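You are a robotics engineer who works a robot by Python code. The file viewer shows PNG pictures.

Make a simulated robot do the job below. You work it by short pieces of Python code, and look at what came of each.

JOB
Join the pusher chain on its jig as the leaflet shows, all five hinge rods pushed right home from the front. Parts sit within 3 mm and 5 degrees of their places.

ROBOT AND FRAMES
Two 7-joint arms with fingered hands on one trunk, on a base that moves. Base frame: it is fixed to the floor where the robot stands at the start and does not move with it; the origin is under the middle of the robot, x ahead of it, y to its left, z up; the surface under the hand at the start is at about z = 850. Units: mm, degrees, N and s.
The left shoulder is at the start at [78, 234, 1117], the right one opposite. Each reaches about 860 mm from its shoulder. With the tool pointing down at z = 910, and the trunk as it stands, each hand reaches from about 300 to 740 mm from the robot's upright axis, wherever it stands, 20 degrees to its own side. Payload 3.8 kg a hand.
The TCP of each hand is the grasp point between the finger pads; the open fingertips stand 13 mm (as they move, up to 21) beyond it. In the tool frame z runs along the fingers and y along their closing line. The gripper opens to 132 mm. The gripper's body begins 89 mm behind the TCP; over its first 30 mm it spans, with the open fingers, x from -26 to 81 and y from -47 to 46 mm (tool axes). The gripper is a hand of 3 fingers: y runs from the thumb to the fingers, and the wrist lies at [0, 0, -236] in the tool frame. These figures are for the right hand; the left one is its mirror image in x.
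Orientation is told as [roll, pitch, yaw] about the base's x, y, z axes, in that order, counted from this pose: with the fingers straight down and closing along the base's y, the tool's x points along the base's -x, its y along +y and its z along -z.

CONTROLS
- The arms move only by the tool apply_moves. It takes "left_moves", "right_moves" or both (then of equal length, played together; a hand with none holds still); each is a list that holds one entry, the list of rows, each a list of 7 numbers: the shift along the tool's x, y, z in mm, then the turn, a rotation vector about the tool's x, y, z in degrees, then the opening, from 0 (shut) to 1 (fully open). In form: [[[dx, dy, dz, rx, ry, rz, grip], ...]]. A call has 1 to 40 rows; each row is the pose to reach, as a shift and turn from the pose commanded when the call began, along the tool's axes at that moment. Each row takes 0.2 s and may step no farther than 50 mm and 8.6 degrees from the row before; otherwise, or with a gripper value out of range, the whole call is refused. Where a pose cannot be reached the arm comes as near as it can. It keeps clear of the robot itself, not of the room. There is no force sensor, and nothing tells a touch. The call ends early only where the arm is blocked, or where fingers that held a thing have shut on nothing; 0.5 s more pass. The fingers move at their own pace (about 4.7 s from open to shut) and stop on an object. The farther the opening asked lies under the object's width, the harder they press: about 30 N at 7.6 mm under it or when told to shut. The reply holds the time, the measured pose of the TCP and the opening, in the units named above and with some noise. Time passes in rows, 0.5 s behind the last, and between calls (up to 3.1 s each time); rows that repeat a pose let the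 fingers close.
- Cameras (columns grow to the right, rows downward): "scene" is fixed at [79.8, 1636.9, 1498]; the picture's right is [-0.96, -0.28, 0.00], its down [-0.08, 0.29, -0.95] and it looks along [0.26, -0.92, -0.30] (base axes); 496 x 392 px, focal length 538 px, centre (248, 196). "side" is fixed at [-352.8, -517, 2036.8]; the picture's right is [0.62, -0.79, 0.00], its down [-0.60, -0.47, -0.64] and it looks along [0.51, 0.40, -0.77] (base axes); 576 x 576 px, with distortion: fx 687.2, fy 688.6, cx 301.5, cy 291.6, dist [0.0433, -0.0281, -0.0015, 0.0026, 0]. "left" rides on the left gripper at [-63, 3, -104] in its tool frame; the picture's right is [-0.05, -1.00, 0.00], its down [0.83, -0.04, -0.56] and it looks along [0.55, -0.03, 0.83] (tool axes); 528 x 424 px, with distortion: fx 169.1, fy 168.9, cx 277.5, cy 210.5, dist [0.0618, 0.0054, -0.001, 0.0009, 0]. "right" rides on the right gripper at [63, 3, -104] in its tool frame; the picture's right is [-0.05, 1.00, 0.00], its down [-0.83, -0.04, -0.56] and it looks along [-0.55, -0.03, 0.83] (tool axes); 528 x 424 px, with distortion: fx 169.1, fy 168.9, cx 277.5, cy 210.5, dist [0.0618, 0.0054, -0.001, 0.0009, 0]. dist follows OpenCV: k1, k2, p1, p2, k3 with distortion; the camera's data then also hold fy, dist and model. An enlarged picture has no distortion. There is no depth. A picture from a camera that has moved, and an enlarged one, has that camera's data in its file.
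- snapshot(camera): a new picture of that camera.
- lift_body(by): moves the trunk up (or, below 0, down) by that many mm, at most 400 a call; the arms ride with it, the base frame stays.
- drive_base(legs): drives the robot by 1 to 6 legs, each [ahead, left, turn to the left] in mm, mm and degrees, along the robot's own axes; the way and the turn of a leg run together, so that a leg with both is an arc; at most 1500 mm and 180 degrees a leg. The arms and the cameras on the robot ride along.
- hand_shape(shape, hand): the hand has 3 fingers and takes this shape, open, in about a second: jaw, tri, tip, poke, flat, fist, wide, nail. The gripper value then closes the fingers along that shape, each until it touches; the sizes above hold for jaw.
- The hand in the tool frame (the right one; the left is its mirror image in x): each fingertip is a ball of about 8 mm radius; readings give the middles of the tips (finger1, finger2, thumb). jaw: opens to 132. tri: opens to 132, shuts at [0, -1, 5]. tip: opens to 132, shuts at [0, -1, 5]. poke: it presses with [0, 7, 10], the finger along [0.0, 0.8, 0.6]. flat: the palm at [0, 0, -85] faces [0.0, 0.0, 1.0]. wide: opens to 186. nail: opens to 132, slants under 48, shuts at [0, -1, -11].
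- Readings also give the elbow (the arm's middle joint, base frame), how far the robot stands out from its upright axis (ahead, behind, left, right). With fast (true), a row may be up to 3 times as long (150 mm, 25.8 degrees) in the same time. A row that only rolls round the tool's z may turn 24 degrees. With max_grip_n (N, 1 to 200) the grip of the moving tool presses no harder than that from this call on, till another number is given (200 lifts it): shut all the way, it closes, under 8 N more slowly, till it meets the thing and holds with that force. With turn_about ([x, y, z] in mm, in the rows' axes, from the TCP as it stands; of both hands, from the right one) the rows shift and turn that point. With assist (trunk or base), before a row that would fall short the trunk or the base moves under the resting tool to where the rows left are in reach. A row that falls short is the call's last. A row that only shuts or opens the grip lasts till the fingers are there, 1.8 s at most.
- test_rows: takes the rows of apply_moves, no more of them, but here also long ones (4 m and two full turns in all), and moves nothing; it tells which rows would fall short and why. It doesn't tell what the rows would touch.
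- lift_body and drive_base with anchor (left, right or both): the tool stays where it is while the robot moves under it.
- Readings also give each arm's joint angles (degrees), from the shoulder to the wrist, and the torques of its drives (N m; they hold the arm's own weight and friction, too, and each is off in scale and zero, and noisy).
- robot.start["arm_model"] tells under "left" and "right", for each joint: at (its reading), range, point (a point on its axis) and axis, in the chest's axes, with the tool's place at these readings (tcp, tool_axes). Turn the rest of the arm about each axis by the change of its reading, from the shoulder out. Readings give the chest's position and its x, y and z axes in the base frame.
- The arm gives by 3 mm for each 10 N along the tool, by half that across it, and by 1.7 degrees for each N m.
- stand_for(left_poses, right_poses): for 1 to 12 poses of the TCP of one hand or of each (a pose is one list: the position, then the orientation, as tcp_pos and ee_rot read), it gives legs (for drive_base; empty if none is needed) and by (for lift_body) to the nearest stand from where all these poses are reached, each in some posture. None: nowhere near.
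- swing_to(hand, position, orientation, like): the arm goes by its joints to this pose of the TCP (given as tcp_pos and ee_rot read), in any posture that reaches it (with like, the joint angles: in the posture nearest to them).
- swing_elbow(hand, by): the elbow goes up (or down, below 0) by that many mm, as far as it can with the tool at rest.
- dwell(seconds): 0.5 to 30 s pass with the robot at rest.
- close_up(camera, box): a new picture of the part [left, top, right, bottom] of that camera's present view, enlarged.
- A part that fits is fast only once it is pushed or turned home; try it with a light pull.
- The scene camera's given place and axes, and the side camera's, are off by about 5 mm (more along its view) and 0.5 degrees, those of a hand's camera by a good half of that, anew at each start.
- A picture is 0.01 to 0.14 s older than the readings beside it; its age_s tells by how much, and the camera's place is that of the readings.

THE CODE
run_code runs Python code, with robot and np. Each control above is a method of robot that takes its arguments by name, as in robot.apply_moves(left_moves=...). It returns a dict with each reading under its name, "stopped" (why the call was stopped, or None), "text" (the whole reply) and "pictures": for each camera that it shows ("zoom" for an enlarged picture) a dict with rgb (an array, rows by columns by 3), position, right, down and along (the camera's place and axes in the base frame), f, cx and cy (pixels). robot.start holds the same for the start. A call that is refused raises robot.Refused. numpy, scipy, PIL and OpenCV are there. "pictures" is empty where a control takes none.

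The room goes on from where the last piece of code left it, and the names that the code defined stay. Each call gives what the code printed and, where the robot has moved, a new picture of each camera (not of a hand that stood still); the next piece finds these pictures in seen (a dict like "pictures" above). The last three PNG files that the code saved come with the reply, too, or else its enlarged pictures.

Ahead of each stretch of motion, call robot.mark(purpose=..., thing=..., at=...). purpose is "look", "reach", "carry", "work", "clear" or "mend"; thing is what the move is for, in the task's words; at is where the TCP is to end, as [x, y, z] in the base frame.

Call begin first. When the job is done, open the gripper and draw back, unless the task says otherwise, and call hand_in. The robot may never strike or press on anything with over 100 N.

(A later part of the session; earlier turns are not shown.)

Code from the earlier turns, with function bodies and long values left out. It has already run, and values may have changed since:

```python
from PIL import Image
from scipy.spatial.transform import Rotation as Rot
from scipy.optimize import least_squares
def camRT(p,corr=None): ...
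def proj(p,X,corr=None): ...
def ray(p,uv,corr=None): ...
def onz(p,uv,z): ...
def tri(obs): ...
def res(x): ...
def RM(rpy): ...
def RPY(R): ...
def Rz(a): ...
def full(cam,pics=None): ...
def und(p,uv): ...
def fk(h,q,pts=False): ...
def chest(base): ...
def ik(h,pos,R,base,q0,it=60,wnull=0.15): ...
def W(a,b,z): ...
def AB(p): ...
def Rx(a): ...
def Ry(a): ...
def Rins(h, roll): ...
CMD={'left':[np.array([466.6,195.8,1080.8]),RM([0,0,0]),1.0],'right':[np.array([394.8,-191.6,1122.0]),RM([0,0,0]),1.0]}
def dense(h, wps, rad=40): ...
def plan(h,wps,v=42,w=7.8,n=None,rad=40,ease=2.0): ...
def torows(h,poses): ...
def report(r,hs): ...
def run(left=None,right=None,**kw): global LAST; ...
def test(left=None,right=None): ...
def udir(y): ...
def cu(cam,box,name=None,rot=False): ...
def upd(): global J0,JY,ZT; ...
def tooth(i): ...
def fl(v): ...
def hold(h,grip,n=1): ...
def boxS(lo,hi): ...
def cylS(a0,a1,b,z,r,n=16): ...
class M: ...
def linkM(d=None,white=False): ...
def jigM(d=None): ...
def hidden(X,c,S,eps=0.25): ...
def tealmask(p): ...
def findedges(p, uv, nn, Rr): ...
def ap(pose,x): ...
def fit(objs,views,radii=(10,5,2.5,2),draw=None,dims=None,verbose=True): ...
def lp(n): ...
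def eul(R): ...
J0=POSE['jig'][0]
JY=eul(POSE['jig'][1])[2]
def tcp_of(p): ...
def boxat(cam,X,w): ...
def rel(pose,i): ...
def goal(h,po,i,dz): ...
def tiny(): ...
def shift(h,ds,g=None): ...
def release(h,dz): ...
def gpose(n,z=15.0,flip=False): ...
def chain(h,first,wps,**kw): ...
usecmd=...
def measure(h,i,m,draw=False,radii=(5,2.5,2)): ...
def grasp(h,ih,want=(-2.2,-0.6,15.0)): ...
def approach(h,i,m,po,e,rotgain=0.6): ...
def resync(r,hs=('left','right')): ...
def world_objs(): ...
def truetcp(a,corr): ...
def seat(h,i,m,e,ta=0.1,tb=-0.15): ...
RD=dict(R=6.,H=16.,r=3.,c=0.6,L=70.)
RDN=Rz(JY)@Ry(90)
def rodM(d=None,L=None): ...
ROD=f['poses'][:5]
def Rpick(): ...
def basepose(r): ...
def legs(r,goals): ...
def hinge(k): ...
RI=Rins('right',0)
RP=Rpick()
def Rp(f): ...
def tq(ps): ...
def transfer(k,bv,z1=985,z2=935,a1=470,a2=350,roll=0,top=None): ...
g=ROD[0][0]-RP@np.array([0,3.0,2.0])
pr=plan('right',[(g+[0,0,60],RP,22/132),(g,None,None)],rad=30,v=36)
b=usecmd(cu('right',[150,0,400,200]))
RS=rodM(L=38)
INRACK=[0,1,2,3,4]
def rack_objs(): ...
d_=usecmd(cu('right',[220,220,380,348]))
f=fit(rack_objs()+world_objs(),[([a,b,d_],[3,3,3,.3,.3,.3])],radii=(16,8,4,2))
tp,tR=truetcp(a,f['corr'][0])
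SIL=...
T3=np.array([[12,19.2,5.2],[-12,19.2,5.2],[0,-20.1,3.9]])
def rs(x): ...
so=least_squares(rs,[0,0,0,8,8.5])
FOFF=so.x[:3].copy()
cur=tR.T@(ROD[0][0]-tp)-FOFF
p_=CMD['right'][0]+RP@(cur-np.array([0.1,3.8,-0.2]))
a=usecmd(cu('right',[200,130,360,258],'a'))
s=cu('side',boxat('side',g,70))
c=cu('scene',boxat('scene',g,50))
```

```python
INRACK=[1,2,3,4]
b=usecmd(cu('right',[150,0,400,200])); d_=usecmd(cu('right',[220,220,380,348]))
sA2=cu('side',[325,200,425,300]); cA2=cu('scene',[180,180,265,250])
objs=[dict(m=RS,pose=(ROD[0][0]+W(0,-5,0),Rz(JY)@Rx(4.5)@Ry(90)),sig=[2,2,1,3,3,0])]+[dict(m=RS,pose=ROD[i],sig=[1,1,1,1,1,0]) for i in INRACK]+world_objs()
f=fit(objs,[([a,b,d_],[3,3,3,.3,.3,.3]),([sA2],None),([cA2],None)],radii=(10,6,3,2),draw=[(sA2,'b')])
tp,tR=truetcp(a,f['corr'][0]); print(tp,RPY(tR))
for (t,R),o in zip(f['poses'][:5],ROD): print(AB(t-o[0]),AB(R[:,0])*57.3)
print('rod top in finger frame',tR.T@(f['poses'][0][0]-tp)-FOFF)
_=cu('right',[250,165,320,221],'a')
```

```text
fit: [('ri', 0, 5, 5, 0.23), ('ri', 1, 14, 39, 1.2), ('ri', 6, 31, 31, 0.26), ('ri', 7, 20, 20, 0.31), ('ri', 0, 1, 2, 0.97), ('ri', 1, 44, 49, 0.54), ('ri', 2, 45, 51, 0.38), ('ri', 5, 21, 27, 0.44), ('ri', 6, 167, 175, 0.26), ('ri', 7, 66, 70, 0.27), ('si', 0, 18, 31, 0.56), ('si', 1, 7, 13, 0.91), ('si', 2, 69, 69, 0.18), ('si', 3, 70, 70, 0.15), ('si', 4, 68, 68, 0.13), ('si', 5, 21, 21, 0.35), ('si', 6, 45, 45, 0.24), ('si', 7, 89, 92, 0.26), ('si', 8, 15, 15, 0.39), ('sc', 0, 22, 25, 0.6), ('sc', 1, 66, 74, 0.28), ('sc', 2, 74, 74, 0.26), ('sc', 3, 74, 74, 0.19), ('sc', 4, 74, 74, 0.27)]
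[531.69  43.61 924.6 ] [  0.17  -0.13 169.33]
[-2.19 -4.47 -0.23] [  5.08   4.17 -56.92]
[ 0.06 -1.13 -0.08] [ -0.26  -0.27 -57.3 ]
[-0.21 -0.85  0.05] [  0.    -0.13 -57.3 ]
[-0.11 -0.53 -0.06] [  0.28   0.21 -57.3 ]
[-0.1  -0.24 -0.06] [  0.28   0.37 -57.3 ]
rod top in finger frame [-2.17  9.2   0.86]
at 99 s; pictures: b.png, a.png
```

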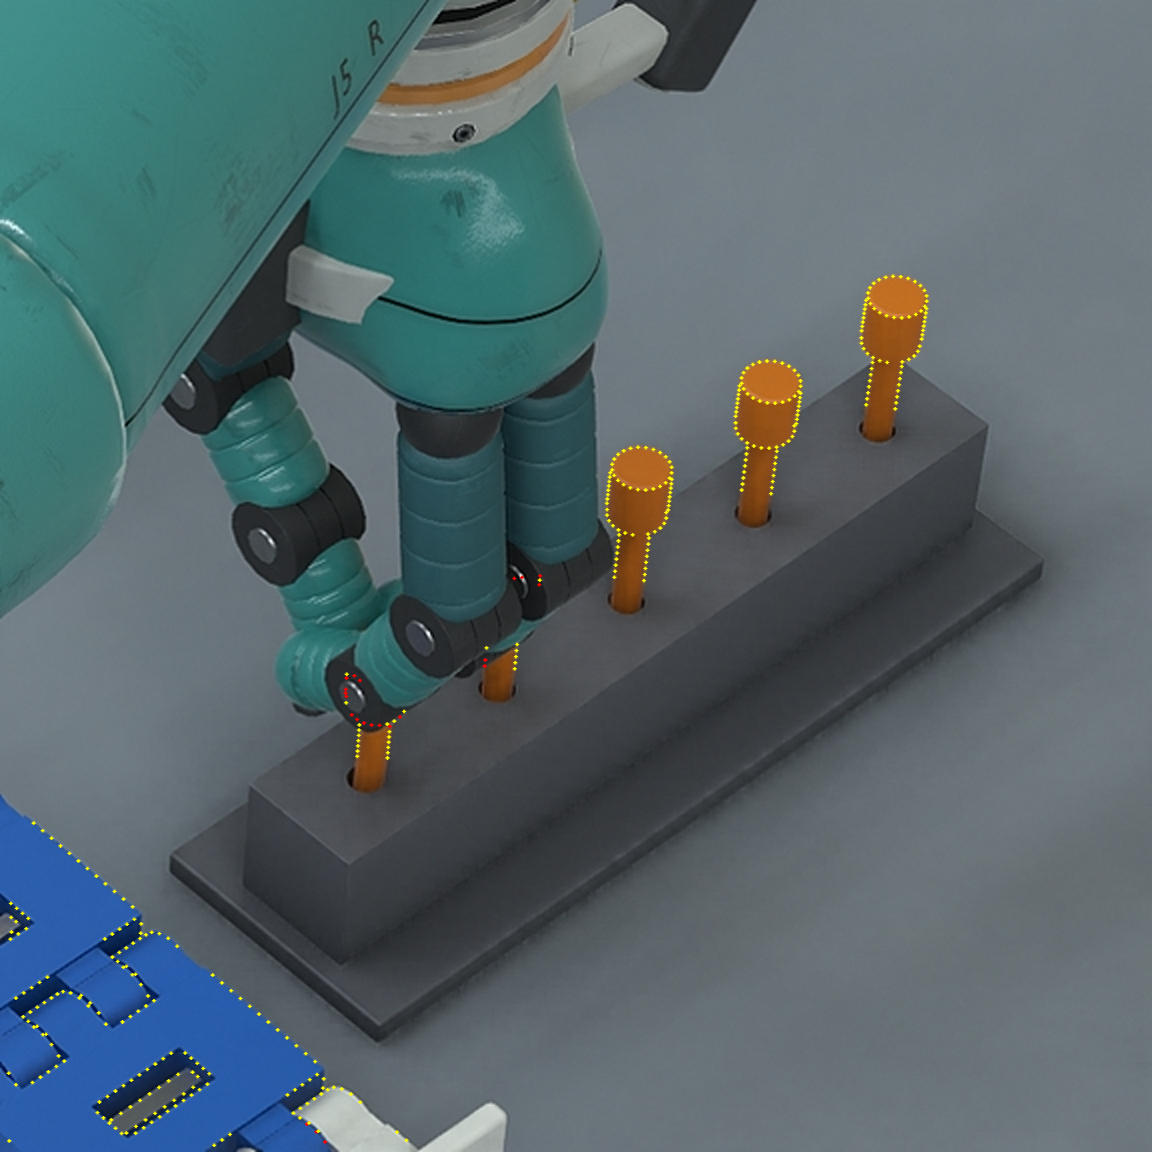

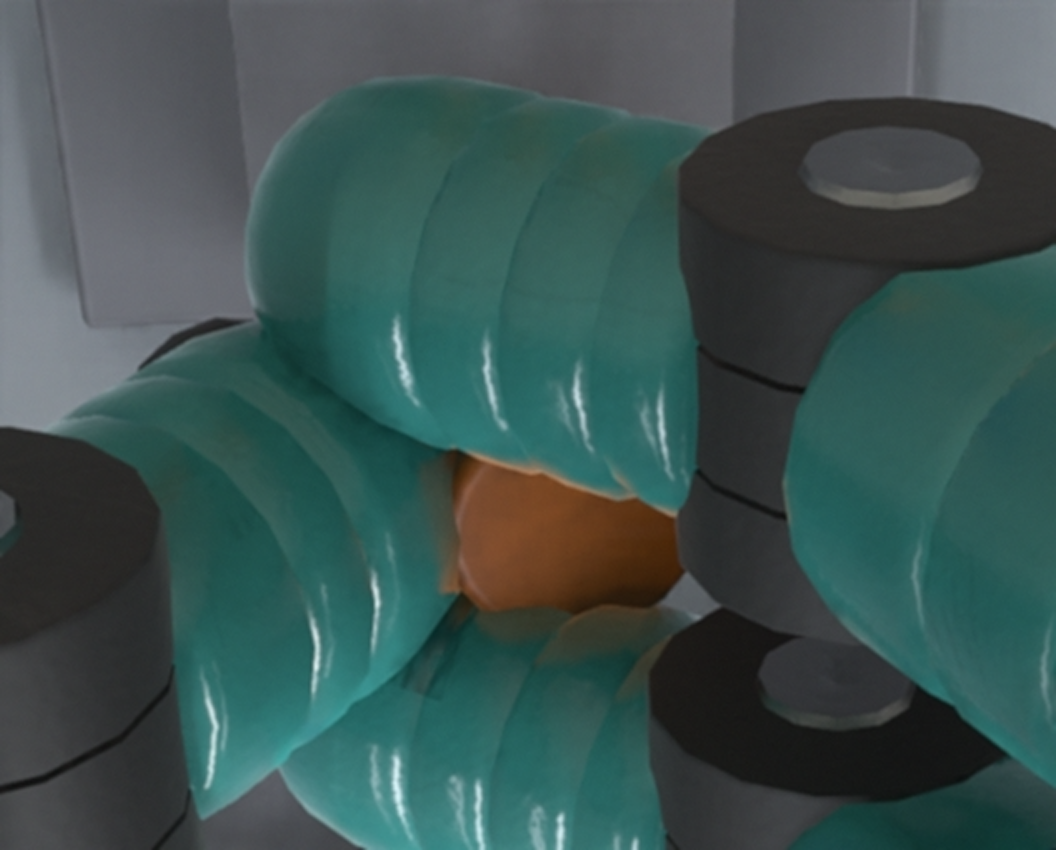

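```python
for i in INRACK: ROD[i]=f['poses'][i]
robot.mark(purpose='mend',thing='first hinge rod',at=fl(CMD['right'][0]+W(0.5,3.5,-5)))
r=run(right=shift('right',[(0.3,2,-1),(0.5,3.5,-3),(0.5,3.5,-5)]))
def rackview(g0,draw=None):
    a=usecmd(cu('right',[200,130,360,258]));b=usecmd(cu('right',[150,0,400,200])); d_=usecmd(cu('right',[220,220,380,348]))
    s=cu('side',boxat('side',g0[0]-[0,0,15],90)); c=cu('scene',boxat('scene',g0[0]-[0,0,15],83))
    objs=[dict(m=RS,pose=g0,sig=[2,2,2,3,3,0])]+[dict(m=RS,pose=ROD[i],sig=[1,1,1,1,1,0]) for i in INRACK]+world_objs()
    f=fit(objs,[([a,b,d_],[3,3,3,.3,.3,.3]),([s],None),([c],None)],radii=(10,6,3,2),verbose=False)
    tp,tR=truetcp(a,f['corr'][0]); print('tcp-cmd',AB(tp-CMD['right'][0]))
    t,R=f['poses'][0]; print('rod',AB(t),AB(R[:,0])*57.3,'in fingers',tR.T@(t-tp)-FOFF)
    print('others',[fl(AB(f['poses'][j+1][0]-ROD[i][0])) for j,i in enumerate(INRACK)])
    for j,i in enumerate(INRACK): ROD[i]=f['poses'][j+1]
    return f
f=rackview((ROD[0][0]+W(0,-1.4,0),RDN))
_=cu('right',[240,160,330,232]); Image.fromarray(_['rgb']).save('a.png')
_=cu('side',boxat('side',g,50)); Image.fromarray(_['rgb']).save('b.png'); _=cu('scene',boxat('scene',g,40)); Image.fromarray(_['rgb']).save('c.png')
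```

```text
t 99.6 stopped: None chest [103.4, 557.1, 1106.9]
right cmd [534.4   47.02 919.77] [  0.     0.   169.06] read [535.7, 49.2, 919.8] [0.2, 0.1, 169.3] open 0.1
  tips [[12.1, 2.7, 3.2], [-12.4, 1.1, 3.1], [0.0, -4.0, 1.3]] q [90.2, 99.2, -69.3, 90.4, 102.3, -85.2, 112.6] tq [9.21, 4.11, 5.22, -0.22, -0.29, -0.23, 0.04] elb [240.6, 18.4, 1178.0]
tcp-cmd [-1.55 -0.94  1.46]
rod [515.02 140.73 927.71] [  0.44  -2.49 -57.24] in fingers [-0.28  7.46 -5.77]
others [[0.0, -0.1, -0.0], [-0.0, -0.2, -0.0], [0.1, -0.1, -0.1], [0.1, -0.2, -0.1]]
at 100 s; pictures: scene, right, side, a.png, b.png, c.png
```

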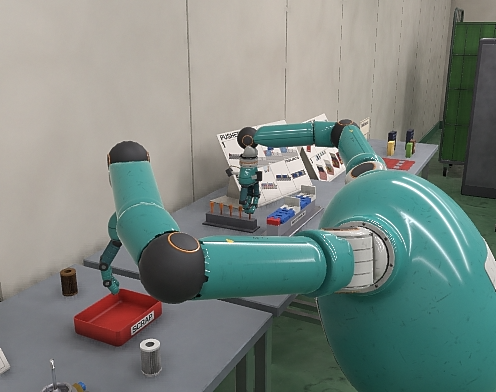

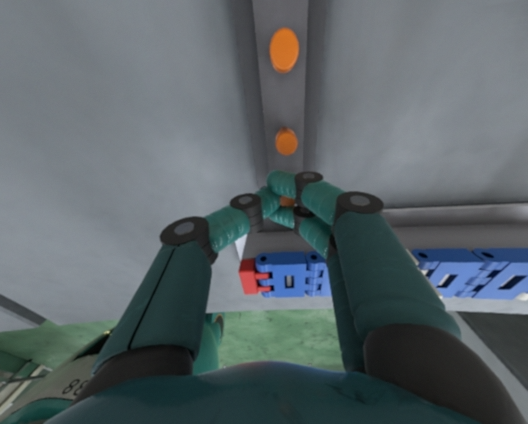

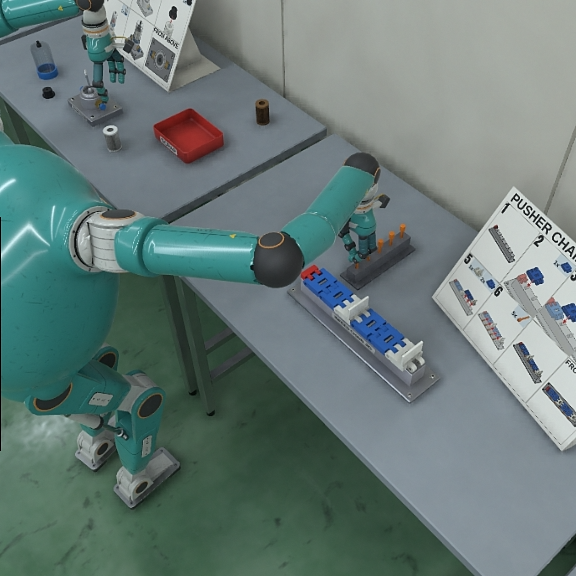

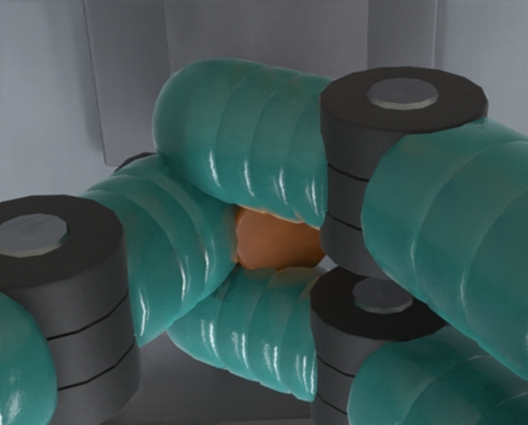

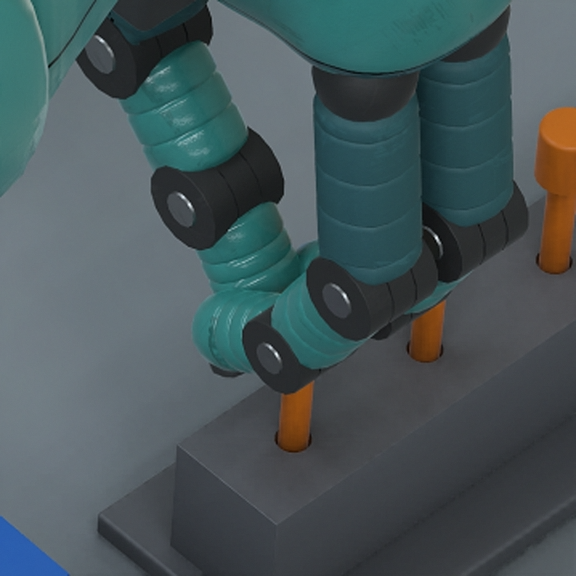

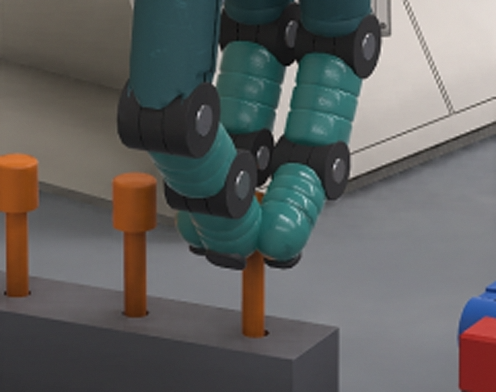

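```python
robot.mark(purpose='carry',thing='first hinge rod',at=fl(hinge(1)-W(76,0,0)))
r=run(right=plan('right',[(CMD['right'][0]+[0,0,52],None,None)],v=16))
a=usecmd(cu('right',[225,120,345,216],'a')); g=CMD['right'][0]-[0,0,30]
s=cu('side',boxat('side',g,60),'b'); c=cu('scene',boxat('scene',g,50),'c')
```

```text
t 101.1 stopped: None chest [103.6, 556.8, 1106.8]
right cmd [534.4   47.02 971.77] [  0.     0.   169.06] read [535.5, 47.7, 972.0] [0.1, 0.0, 169.3] open 0.1
  tips [[11.5, 2.6, 4.0], [-12.4, 1.1, 3.1], [0.3, -3.5, 1.5]] q [94.4, 99.6, -65.7, 88.3, 102.9, -93.3, 112.2] tq [10.46, 4.42, 6.84, -0.18, -0.18, -0.24, 0.07] elb [238.5, 20.1, 1183.9]
at 101 s; pictures: scene, right, side, a.png, b.png, c.png
```

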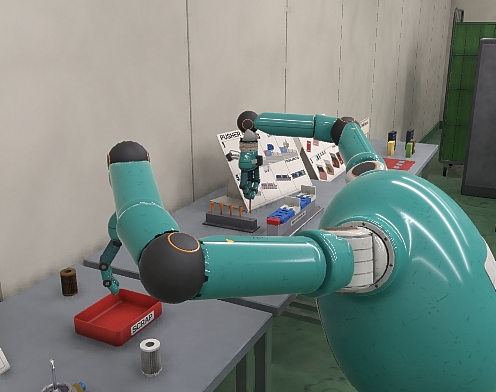

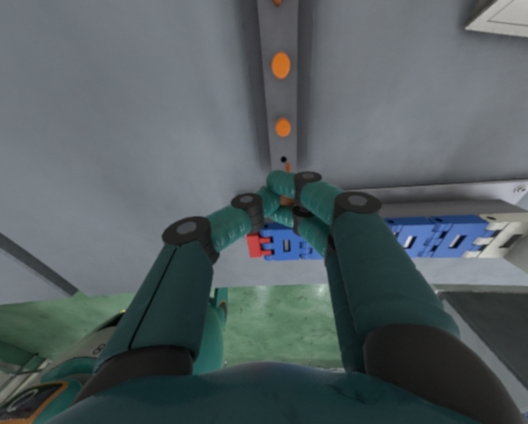

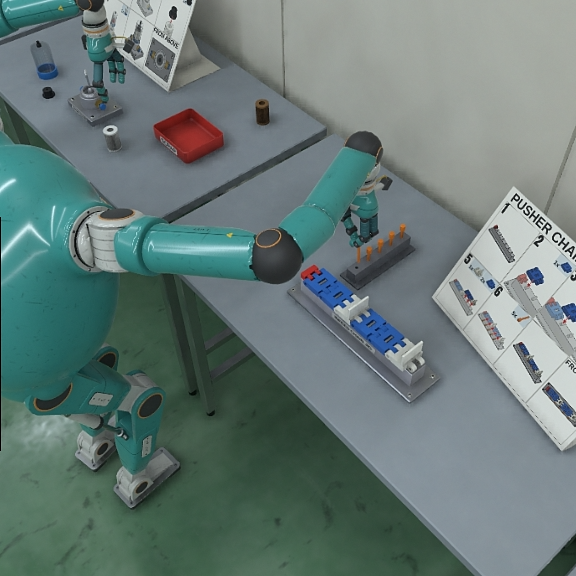

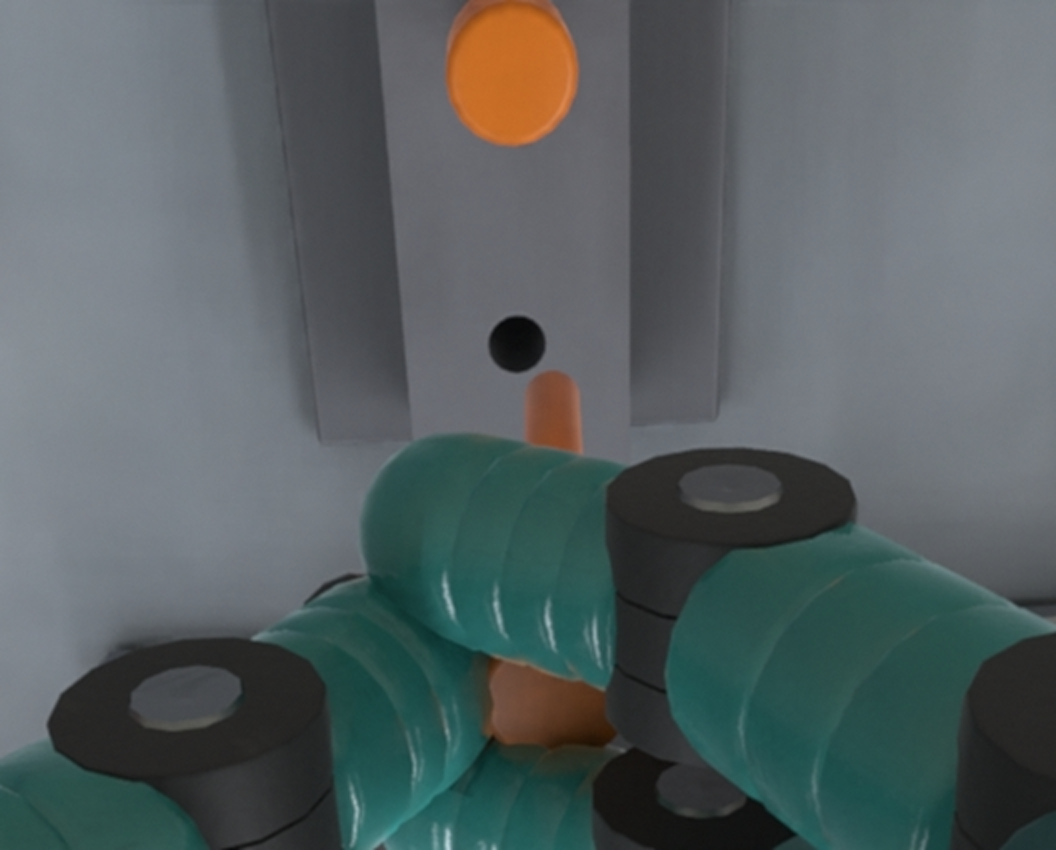

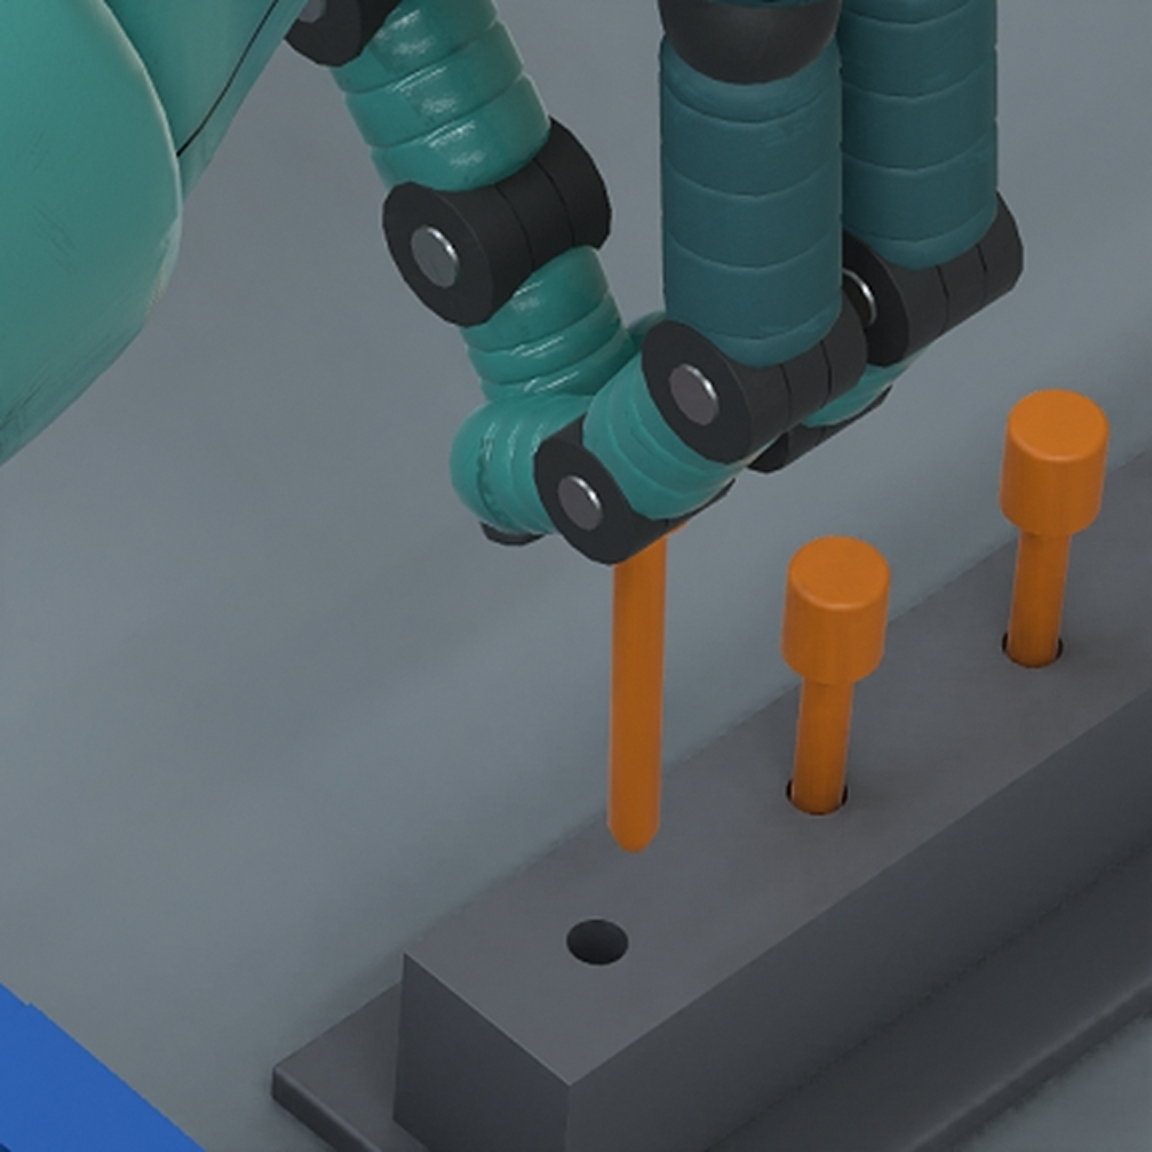

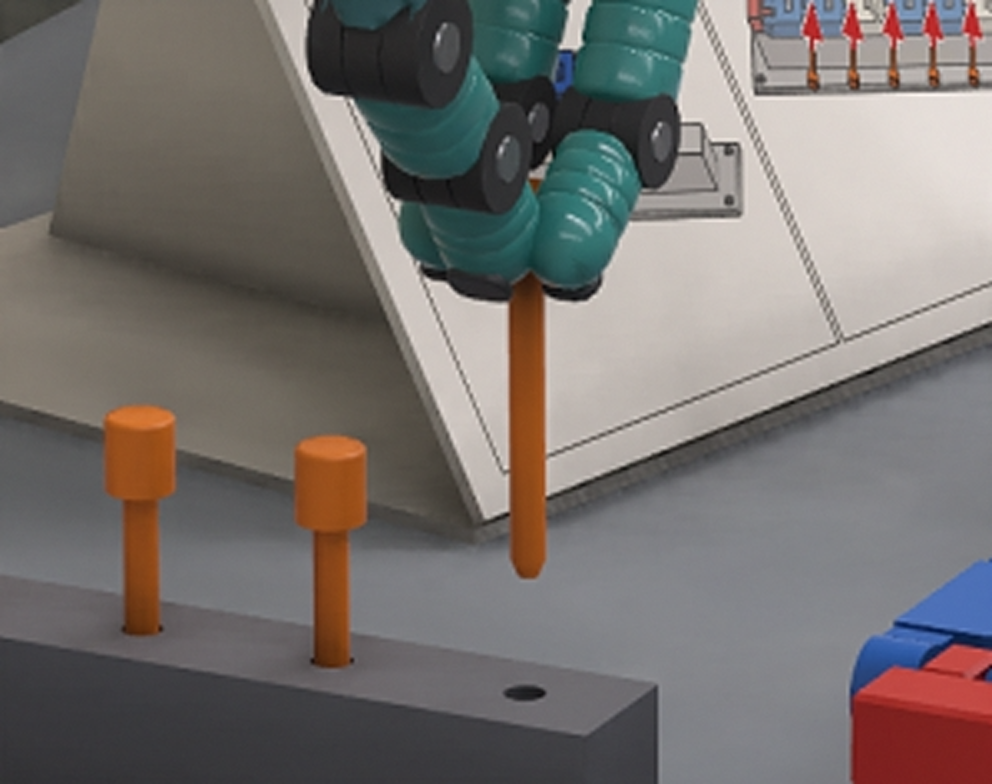

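```python
tipX=tri([(s,(634,846)),(c,(528,575))]); print('tip',AB(tipX))
def orange(p):
    if 'or' not in p:
        im=p['rgb'].astype(float); R,G,B=im[...,0],im[...,1],im[...,2]
        p['or']=((R>1.25*G)&(G>1.12*B)&(R>1.7*B)&(R>45))
    return p['or']
_fe=findedges
import inspect
RL=67.
def rodM(L=None,head=True):
    L=L or RL; R,H,r=6.,13.,2.93; m=M(); m.orange=True
    if head:
        m.arc(.2,0,0,R-.2,n=24); m.arc(H-.2,0,0,R-.2,n=24); m.C.append((1,H-1,0,0,R,8))
    m.C.append((H+1,L-4.5,0,0,r,10 if L<45 else 40))
    if L>45:
        m.arc(L-.1,0,0,1.7,n=24)
    m.S+=[cylS(0,H,0,0,R-0.1,24),cylS(H-1,L-3.5,0,0,r,16),cylS(L-4,L-1.5,0,0,2.2,12),cylS(L-4,L,0,0,1.7,12)]
    return m
def rodfit(g0,views,others,sig=(3,3,3,4,4,4),radii=(12,6,3,2),draw=None,m=None,verbose=False):
    # first the cameras against the other things, then the rod with orange-only edges
    global findedges
    def fe(p,uv,nn,Rr):
        off,ok,wt=_fe(p,uv,nn,Rr); O=orange(p); H,Wd=O.shape
        if Rr>3:
            s=np.arange(-Rr,Rr+.1,1.); Q=uv[:,None,:]+s[None,:,None]*nn[:,None,:]
            o=O[Q[...,1].astype(int).clip(0,H-1),Q[...,0].astype(int).clip(0,Wd-1)]; ch=o[:,1:]!=o[:,:-1]
            sm=(s[1:]+s[:-1])/2; j=np.where(ch,np.abs(sm),99).argmin(1); off=sm[j]; ok=ch.any(1)&~tealmask(p)[uv[:,1].astype(int).clip(0,H-1),uv[:,0].astype(int).clip(0,Wd-1)]; return off,ok,np.ones(len(uv))
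        g=lambda d:O[(uv[:,1]+(off+d)*nn[:,1]).astype(int).clip(0,H-1),(uv[:,0]+(off+d)*nn[:,0]).astype(int).clip(0,Wd-1)]
        return off,ok&(g(-2.5)!=g(2.5)),wt
    findedges=fe
    try: return fit([dict(m=m or RF,pose=g0,sig=list(sig))]+[dict(o,occ=True,sig=None) for o in others],[([p],None) for p in views],radii=radii,draw=draw,verbose=verbose)
    finally: findedges=_fe
def locate(ps,objs,radii=(12,6,3,2)):
    for p in ps: p.pop('corr',None)
    f=fit(objs,[(ps,[3,3,3,.15,.15,.15])],radii=radii,verbose=False)
    for p in ps: p['corr']=f['corr'][0]
    return truetcp(ps[0],f['corr'][0])
b=usecmd(cu('right',[150,0,400,200])); d_=usecmd(cu('right',[220,200,380,328])); e_=usecmd(cu('right',[380,190,528,300]))
tp,tR=locate([a,b,d_,e_],rack_objs()+world_objs()); print('tcp-cmd',AB(tp-CMD['right'][0]),RPY(tR))
t,d=ray(a,(553,703),a['corr']); 
for z in (973,974,975,976): print(z,AB(t+d*(z-t[2])/d[2]))
RL=round(974.5-tipX[2]); print('L',RL); RF=rodM()
top0=t+d*(974.5-t[2])/d[2]
def rodpose(top,tip):
    x=(tip-top)/np.linalg.norm(tip-top); y=Rz(JY)[:,1]; z=np.cross(x,y); z/=np.linalg.norm(z); return (tip-x*RL,np.c_[x,np.cross(z,x),z])
f=rodfit(rodpose(top0,tipX),[a,s,c],rack_objs(),radii=(6,3,2),draw=[(s,'b')],verbose=True)
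t,R=f['poses'][0]; print(AB(t),AB(R[:,0])*57.3,f['sd'][0],'in tool',tR.T@(t-tp),tR.T@R[:,0]*57.3)
```

```text
tip [515.79 135.25 906.08]
tcp-cmd [-1.88 -1.42  0.03] [  0.11  -0.06 169.32]
973 [513.86 138.78 973.  ]
974 [514.45 138.82 974.  ]
975 [515.04 138.85 975.  ]
976 [515.63 138.89 976.  ]
L 68
fit: [('ri', 0, 24, 28, 0.33), ('si', 0, 84, 86, 0.2), ('sc', 0, 89, 91, 0.13)]
[514.63 138.52 974.17] [  1.04  -2.59 -57.23] [0.07 0.07 0.06 0.09 0.16 2.7 ] in tool [ 0.7   7.63 -2.36] [ 1.09  2.48 57.24]
at 101 s; pictures: b.png
```

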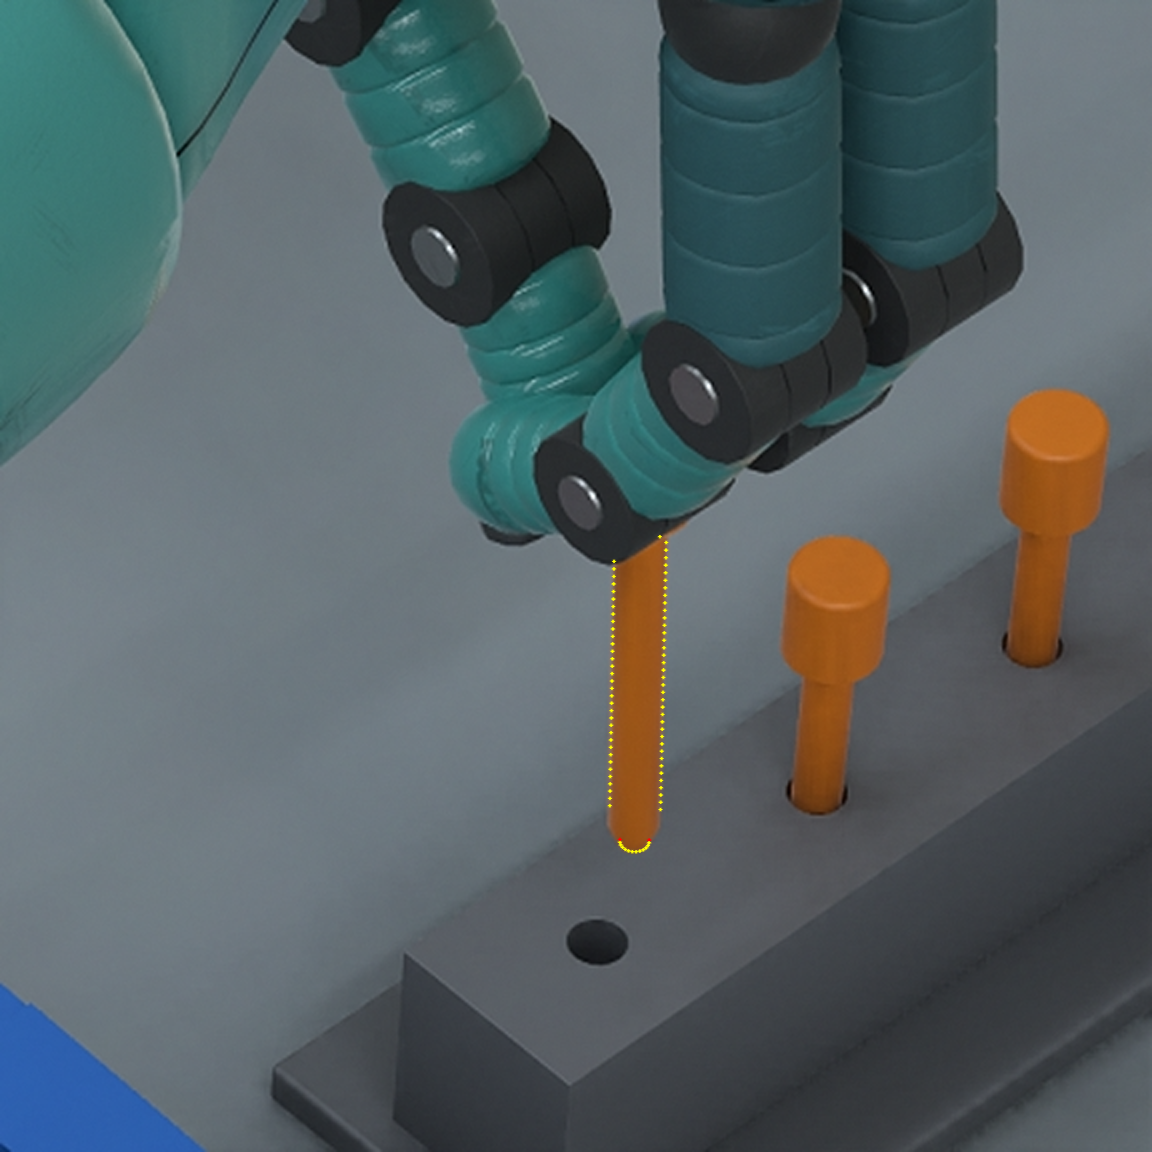

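```python
RH=(tR.T@(t-tp),tR.T@R[:,0])
def align(u,v):
    ax=np.cross(u,v); n=np.linalg.norm(ax); return np.eye(3) if n<1e-9 else Rot.from_rotvec(ax/n*np.arctan2(n,u@v)).as_matrix()
EA=W(1,0,0)
def inspose(k,gap,RH,roll=0):
    R=RI@Rz(roll); R=align(R@RH[1],EA)@R; return hinge(k)-EA*(gap+RL)-R@RH[0],R
DONE=[]
def obst():
    j=AB(J0); B=[([j[0]-28,j[1]-285,850],[j[0]+28,j[1]+51,917.5])]
    for i in (3,6): bb=j[1]-50*(i-1); B.append(([j[0]-28,bb-14,900],[j[0]+28,bb-6,946]))
    for i in INRACK: q=AB(ROD[i][0]); B.append((q-[6,6,40],q+[6,6,0]))
    for k in DONE: q=AB(hinge(k)); B.append((q-[14,6,6],q+[0,6,6]))
    B.append(([496,125,850],[678,155,888])); B.append(([224,-700,800],[850,600,851]))
    return np.array(B,float)
def clearance(ps,RH=None):
    B=obst(); pts=[((x,y,z),r) for x,y,z,r in [(12,3,4,9),(-12,3,4,9),(0,-5,3,11),(12,24,-5,10),(-12,24,-5,10),(0,-25,-12,11),(12,36,-35,12),(-12,36,-35,12),(0,-38,-42,14),(0,0,-110,48),(63,3,-112,25),(0,0,-236,38)]]
    if RH: pts+=[(RH[0]+RH[1]*s,3) for s in (20,35,50,66)]
    X=np.array([p for p,_ in pts],float); rr=np.array([r for _,r in pts]); out=[]
    seq=[tuple(CMD['right'])]+ps
    for (p0,R0_,_),(p1,R1,_) in zip(seq[:-1],seq[1:]):
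        m=1e9
        for f in (.33,.66,1):
            Y=((X@R0_.T+p0)*(1-f)+(X@R1.T+p1)*f)@Rz(JY)
            d=np.linalg.norm(np.maximum(np.maximum(B[None,:,0]-Y[:,None],Y[:,None]-B[None,:,1]),0),axis=2).min(1)-rr; m=min(m,d.min())
        out.append(round(m))
    return out
def transfer2(pf,Rf,bv,a1=455,z1=1000,a2=345,z2=962,z3=922,f1=.45,f2=.85):
    q=AB(pf); dR=Rot.from_matrix(RI.T@Rf).as_rotvec()
    Q=lambda f:Rp(f)@Rot.from_rotvec(dR*f).as_matrix()
    return [(W(a1,bv+20,z1),Q(f1),None),(W(a2,bv,z2),Q(f2),None),(W(q[0]-3,bv+(q[1]-bv)*.7,z3),Rf,None),(pf,Rf,None)]
pf,Rf=inspose(1,11,RH); pf=pf+W(1.8,1.3,0)
print(AB(pf))
for kw in [dict(bv=120),dict(bv=105),dict(bv=90),dict(bv=120,f2=.75,a2=335,z2=955),dict(bv=105,f2=.9,a2=340,z2=950),dict(bv=105,f2=.95,a2=350,z2=945,f1=.55,z1=985),dict(bv=118,f2=.95,a2=350,z2=945,f1=.55,z1=985),dict(bv=70,f2=.95,a2=350,z2=945,f1=.55,z1=985)]:
    ps=plan('right',transfer2(pf,Rf,**kw),rad=25,v=26,w=7); print(kw,len(ps),tq(ps),clearance(ps,RH))
tiny()
```

```text
[309.2  123.73 908.15]
{'bv': 120} 16 row 9, 10, 11, 12, 13, 14, 15, 16 (row 9: joint 2 at its end; short by 21.0 mm and 6.0 degrees [18, 20, 25, 31, 34, 40, 46, 49, 37, 29, 27, 26, 18, 9, 7, 8]
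{'bv': 105} 16 row 9, 10, 11, 12, 13, 14, 15, 16 (row 9: joint 2 at its end; short by 24.0 mm and 7.0 degrees [18, 20, 25, 31, 35, 41, 49, 49, 36, 29, 27, 26, 17, 9, 7, 8]
{'bv': 90} 16 row 15 (row 15: the arm would meet the robot's body; short by 15.0 mm and 1.0 degrees [18, 20, 25, 32, 38, 46, 55, 48, 35, 28, 27, 25, 16, 9, 7, 8]
{'bv': 120, 'f2': 0.75, 'a2': 335, 'z2': 955} 17 row 9, 10, 11, 12, 13, 14, 15, 16, 17 (row 9: joint 2 at its end; short by 23.0 mm and 5.0 degrees [18, 20, 25, 31, 34, 40, 46, 44, 27, 18, 15, 9, 8, 6, 7, 8, 8]
{'bv': 105, 'f2': 0.9, 'a2': 340, 'z2': 950} 16 row 9, 10, 11, 12, 13, 14, 15, 16 (row 9: joint 2 at its end; short by 24.0 mm and 7.0 degrees [18, 20, 25, 31, 36, 42, 49, 48, 35, 26, 22, 21, 17, 8, 6, 8]
{'bv': 105, 'f2': 0.95, 'a2': 350, 'z2': 945, 'f1': 0.55, 'z1': 985} 17 row 10, 11, 12, 13, 14, 15, 16, 17 (row 10: joint 2 at its end; short by 18.0 mm and 6.0 degrees [17, 18, 21, 24, 28, 31, 34, 39, 40, 33, 25, 17, 17, 15, 7, 5, 8]
{'bv': 118, 'f2': 0.95, 'a2': 350, 'z2': 945, 'f1': 0.55, 'z1': 985} 17 row 10, 11, 12, 13, 14, 15, 16, 17 (row 10: joint 2 at its end; short by 14.0 mm and 5.0 degrees [17, 18, 21, 24, 28, 30, 32, 36, 40, 33, 25, 18, 17, 16, 7, 5, 8]
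{'bv': 70, 'f2': 0.95, 'a2': 350, 'z2': 945, 'f1': 0.55, 'z1': 985} 18 row 17 (row 17: the arm would meet the robot's body; short by 9.0 mm and 0.0 degrees [17, 18, 21, 25, 31, 39, 46, 39, 31, 22, 15, 10, 12, 18, 11, 6, 7, 8]
at 101 s; pictures: scene, side, z.png
```

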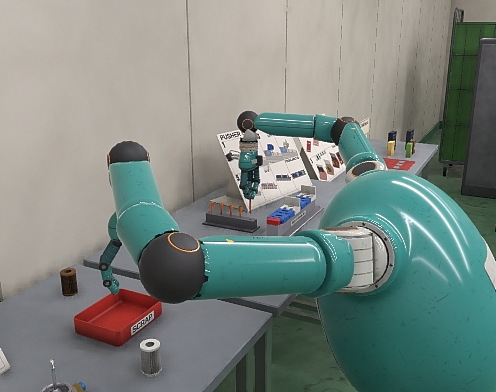

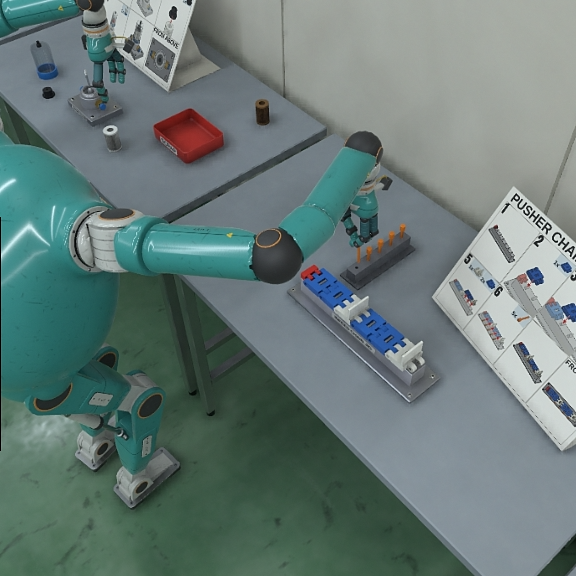

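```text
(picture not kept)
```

```python
def transfer2(pf,Rf,bv,psi=10,a1=455,z1=995,a2=345,z2=955,z3=920,f1=.45,f2=.85,k3=.4):
    q=AB(pf); dR=Rot.from_matrix(RI.T@Rf).as_rotvec()
    Q=lambda f,y:Rz(y)@Rp(f)@Rot.from_rotvec(dR*f).as_matrix()
    return [(W(a1,bv+15,z1),Q(f1,psi),None),(W(a2,bv,z2),Q(f2,psi),None),(W(q[0]-3,bv+(q[1]-bv)*.7,z3),Q(1,psi*k3),None),(pf,Rf,None)]
def short(x): return 'ok' if x=='ok' else ('body' if 'body' in x else 'J')+x.split('(')[0].split(',')[0][3:].strip()+('+' if x.split('(')[0].count(',') else '')
for bv in (120,100,80,60):
    o=[]
    for psi in (-5,0,5,10,15,20,28):
        ps=plan('right',transfer2(pf,Rf,bv,psi),rad=25,v=26,w=7); n=len(ps); ps+=[(pf+EA*x,Rf,0.) for x in (4,8,12,16,24,32,40,50,60,66)]
        o.append((psi,n,short(tq(ps))))
    print(bv,o)
tiny()
```

```text
120 [(-5, 16, 'J9+'), (0, 16, 'J9+'), (5, 16, 'body15'), (10, 16, 'body15'), (15, 17, 'body16'), (20, 18, 'ok'), (28, 19, 'ok')]
100 [(-5, 16, 'J9+'), (0, 16, 'J9+'), (5, 16, 'body15'), (10, 16, 'body15'), (15, 17, 'body16'), (20, 18, 'body17'), (28, 19, 'body18')]
80 [(-5, 16, 'J8+'), (0, 16, 'body15'), (5, 16, 'body15'), (10, 16, 'body15'), (15, 17, 'body16'), (20, 18, 'body17'), (28, 19, 'J11+')]
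60 [(-5, 17, 'body16'), (0, 17, 'body15'), (5, 17, 'body16'), (10, 17, 'body16'), (15, 17, 'body16'), (20, 18, 'J10+'), (28, 19, 'body18')]
at 101 s; pictures: scene, side, z.png
```

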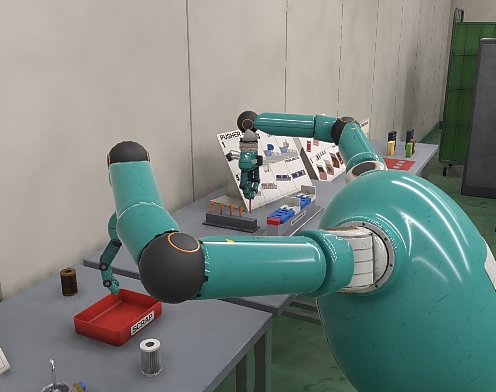

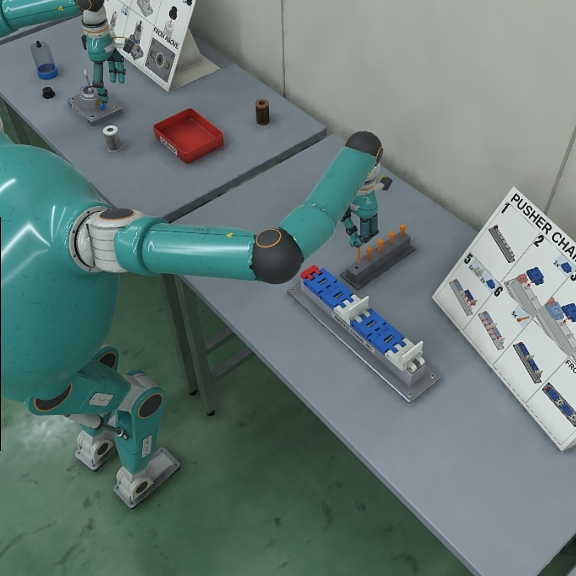

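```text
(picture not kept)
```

```python
ps0=plan('right',transfer2(pf,Rf,120,20),rad=25,v=26,w=7)
for nm,d in [('+b',(0,1,0)),('+z',(0,0,1)),('-z',(0,0,-1)),('-a',(-1,0,0)),('-b',(0,-1,0))]:
    print(nm,len(ps0),tq(ps0+[(pf+W(*d)*x,Rf,0.) for x in (2,4,6,8,12,16,20,26)]))
for sg in (1,-1):
    print('roll',sg,tq(ps0+[(pf,Rf@Rz(sg*x),0.) for x in (5,10,20,30)]+[(pf+[0,0,x],Rf@Rz(sg*30),0.) for x in (4,8,12,16,20)]))
tiny()
```

```text
+b 18 ok
+z 18 ok
-z 18 ok
-a 18 ok
-b 18 ok
roll 1 ok
roll -1 ok
at 101 s; pictures: scene, side, z.png
```

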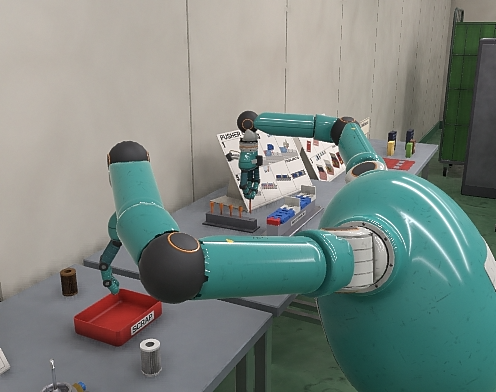

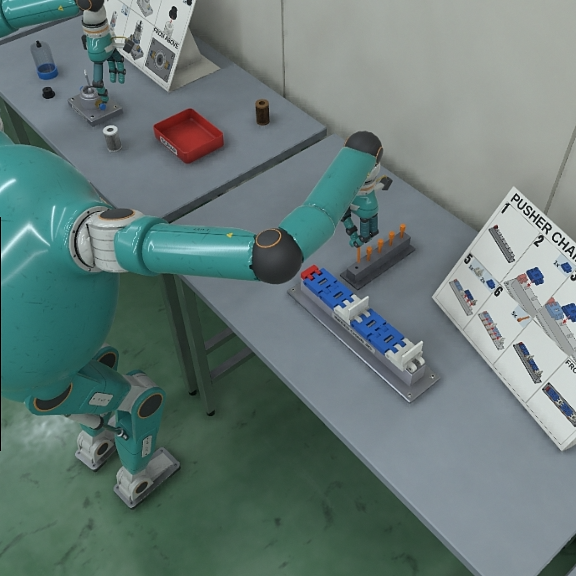

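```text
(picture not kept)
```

```python
ps=plan('right',transfer2(pf,Rf,110,14),rad=25,v=26,w=7,ease=4.5)
res1=[short(tq(plan('right',transfer2(pf,Rf,bv,psi),rad=25,v=26,w=7,ease=4.5))) for bv,psi in [(110,14),(110,10),(110,18),(120,14),(100,14)]]
print(res1,len(ps),clearance(ps,RH))
if res1[0]=='ok' and min(clearance(ps,RH))>=5:
    r=run(right=ps)
    a=usecmd(cu('right',[225,120,345,216],'a')); g=hinge(1)-EA*25
    s=cu('side',boxat('side',g,70),'b'); c=cu('scene',boxat('scene',g,60),'c')
```

```text
['body17', 'body17', 'body18', 'body17', 'body17'] 19 [17, 18, 20, 23, 27, 32, 36, 41, 49, 39, 27, 21, 20, 16, 8, 6, 7, 8, 8]
at 101 s; pictures: scene, side
```

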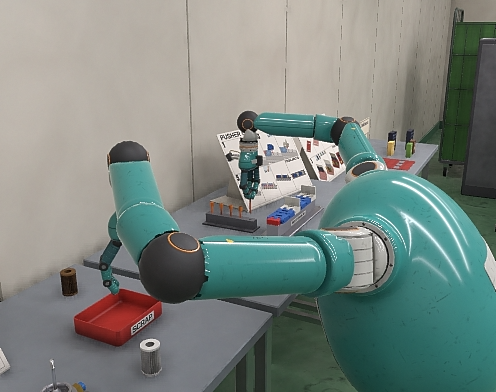

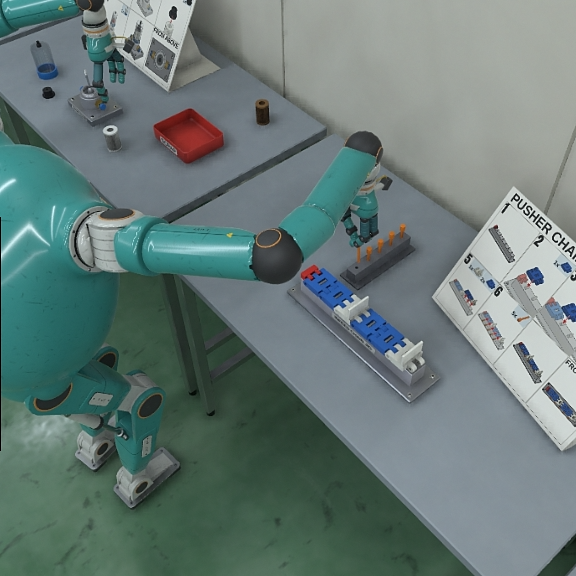

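```python
def wr(p): return AB(p[0]+p[1]@np.array([0,0,-236.])).round(0)
print(robot.test_rows(right_moves=[torows('right',ps)])['text']); print([wr(p).tolist() for p in ps[-7:]])
print([wr(p).tolist() for p in ps0[-5:]])
for cut in (14,15,16):
    p2=chain('right',ps[:cut],[(pf,Rf,None)],n=20,ease=0.1); x=tq(p2); print(cut,x,[wr(p).tolist() for p in p2[cut-1::5]])
for bv,psi in [(120,20),(120,24),(125,16),(130,20),(130,14),(124,20),(115,22)]:
    print(bv,psi,[tq(plan('right',transfer2(pf,Rf,bv,psi),rad=25,v=26,w=7,ease=e_))[:70] for e_ in (2,3,4.5)])
tiny()
```

```text
right hand would fall short: row 17 (row 17: the arm would meet the robot's body; short by 9.0 mm and 2.0 degrees; another posture of the arm reaches the last pose; with assist the robot looks for a place from which the rows are in reach)
right fingertips at the last pose, as now bent (base frame): [[331.0, 61.0, 920.0], [330.0, 64.0, 896.0], [330.0, 69.0, 908.0]]
[[144.0, 50.0, 1035.0], [116.0, 53.0, 998.0], [92.0, 70.0, 961.0], [79.0, 83.0, 932.0], [73.0, 99.0, 919.0], [73.0, 110.0, 914.0], [73.0, 114.0, 913.0]]
[[111.0, 48.0, 984.0], [90.0, 65.0, 951.0], [76.0, 86.0, 923.0], [73.0, 107.0, 915.0], [73.0, 114.0, 913.0]]
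14 ok [[116.0, 53.0, 998.0], [104.0, 68.0, 977.0], [92.0, 83.0, 956.0], [82.0, 98.0, 934.0], [73.0, 114.0, 913.0]]
15 ok [[92.0, 70.0, 961.0], [87.0, 80.0, 949.0], [82.0, 91.0, 937.0], [77.0, 103.0, 925.0], [73.0, 114.0, 913.0]]
16 ok [[79.0, 83.0, 932.0], [77.0, 91.0, 927.0], [76.0, 98.0, 922.0], [75.0, 106.0, 917.0], [73.0, 114.0, 913.0]]
120 20 ['ok', "row 17 (row 17: the arm would meet the robot's body; short by 6.0 mm a", "row 18 (row 18: the arm would meet the robot's body; short by 7.0 mm a"]
120 24 ['ok', "row 17 (row 17: the arm would meet the robot's body; short by 5.0 mm a", 'ok']
125 16 ["row 16 (row 16: the arm would meet the robot's body; short by 11.0 mm ", "row 16 (row 16: the arm would meet the robot's body; short by 5.0 mm a", "row 17 (row 17: the arm would meet the robot's body; short by 9.0 mm a"]
130 20 ['ok', "row 17 (row 17: the arm would meet the robot's body; short by 6.0 mm a", 'ok']
130 14 ["row 16 (row 16: the arm would meet the robot's body; short by 12.0 mm ", "row 16 (row 16: the arm would meet the robot's body; short by 5.0 mm a", "row 17 (row 17: the arm would meet the robot's body; short by 10.0 mm "]
124 20 ['ok', "row 17 (row 17: the arm would meet the robot's body; short by 6.0 mm a", "row 18 (row 18: the arm would meet the robot's body; short by 7.0 mm a"]
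115 22 ["row 17 (row 17: the arm would meet the robot's body; short by 8.0 mm a", "row 17 (row 17: the arm would meet the robot's body; short by 4.0 mm a", 'ok']
at 101 s; pictures: scene, side, z.png
```

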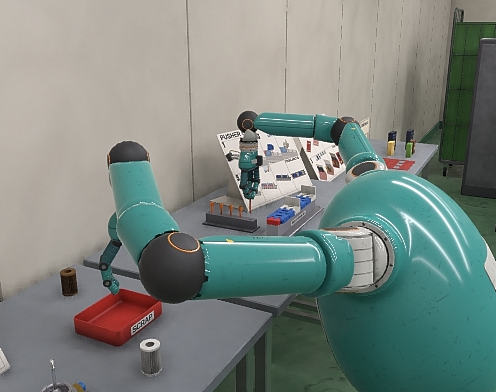

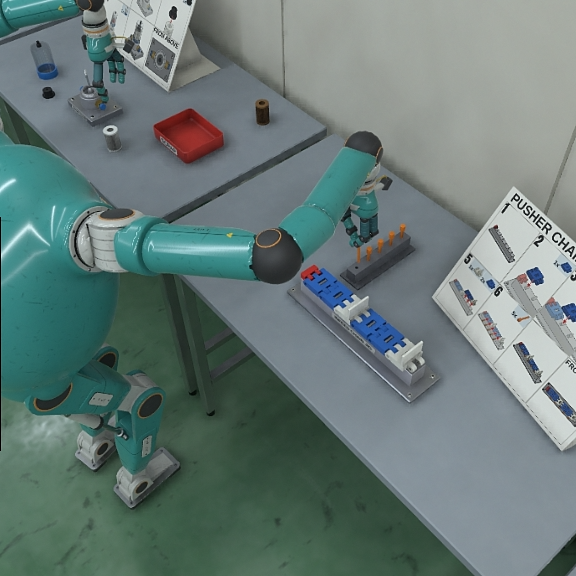

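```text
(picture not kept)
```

```python
for n in (6,8,10,12,14):
    p2=chain('right',ps[:16],[(pf,Rf,None)],n=n,ease=0.1); x=tq(p2); print(n,x)
    if x=='ok': break
print(clearance(p2,RH))
if x=='ok' and min(clearance(p2,RH))>=5:
    r=run(right=p2)
    a=usecmd(cu('right',[225,120,345,216],'a')); g=hinge(1)-EA*25
    s=cu('side',boxat('side',g,70),'b'); c=cu('scene',boxat('scene',g,60),'c')
```

```text
6 ok
[17, 18, 20, 23, 27, 32, 36, 41, 49, 39, 27, 21, 20, 16, 8, 6, 6, 5, 6, 6, 7, 7]
t 108.3 stopped: None chest [104.2, 556.0, 1106.5]
right cmd [327.06  62.82 908.15] [ -1.24  88.91 170.31] read [327.2, 64.5, 908.4] [-4.1, 88.7, 167.6] open 0.1
  tips [[11.6, 2.3, 3.8], [-12.4, 1.1, 3.1], [0.3, -3.5, 1.5]] q [-22.3, -2.4, 54.1, 136.2, 105.7, -38.6, 25.8] tq [-4.77, 1.59, 2.46, 4.71, 0.4, 0.45, 0.1] elb [-105.7, 314.7, 861.1]
at 108 s; pictures: scene, right, side, a.png, b.png, c.png
```

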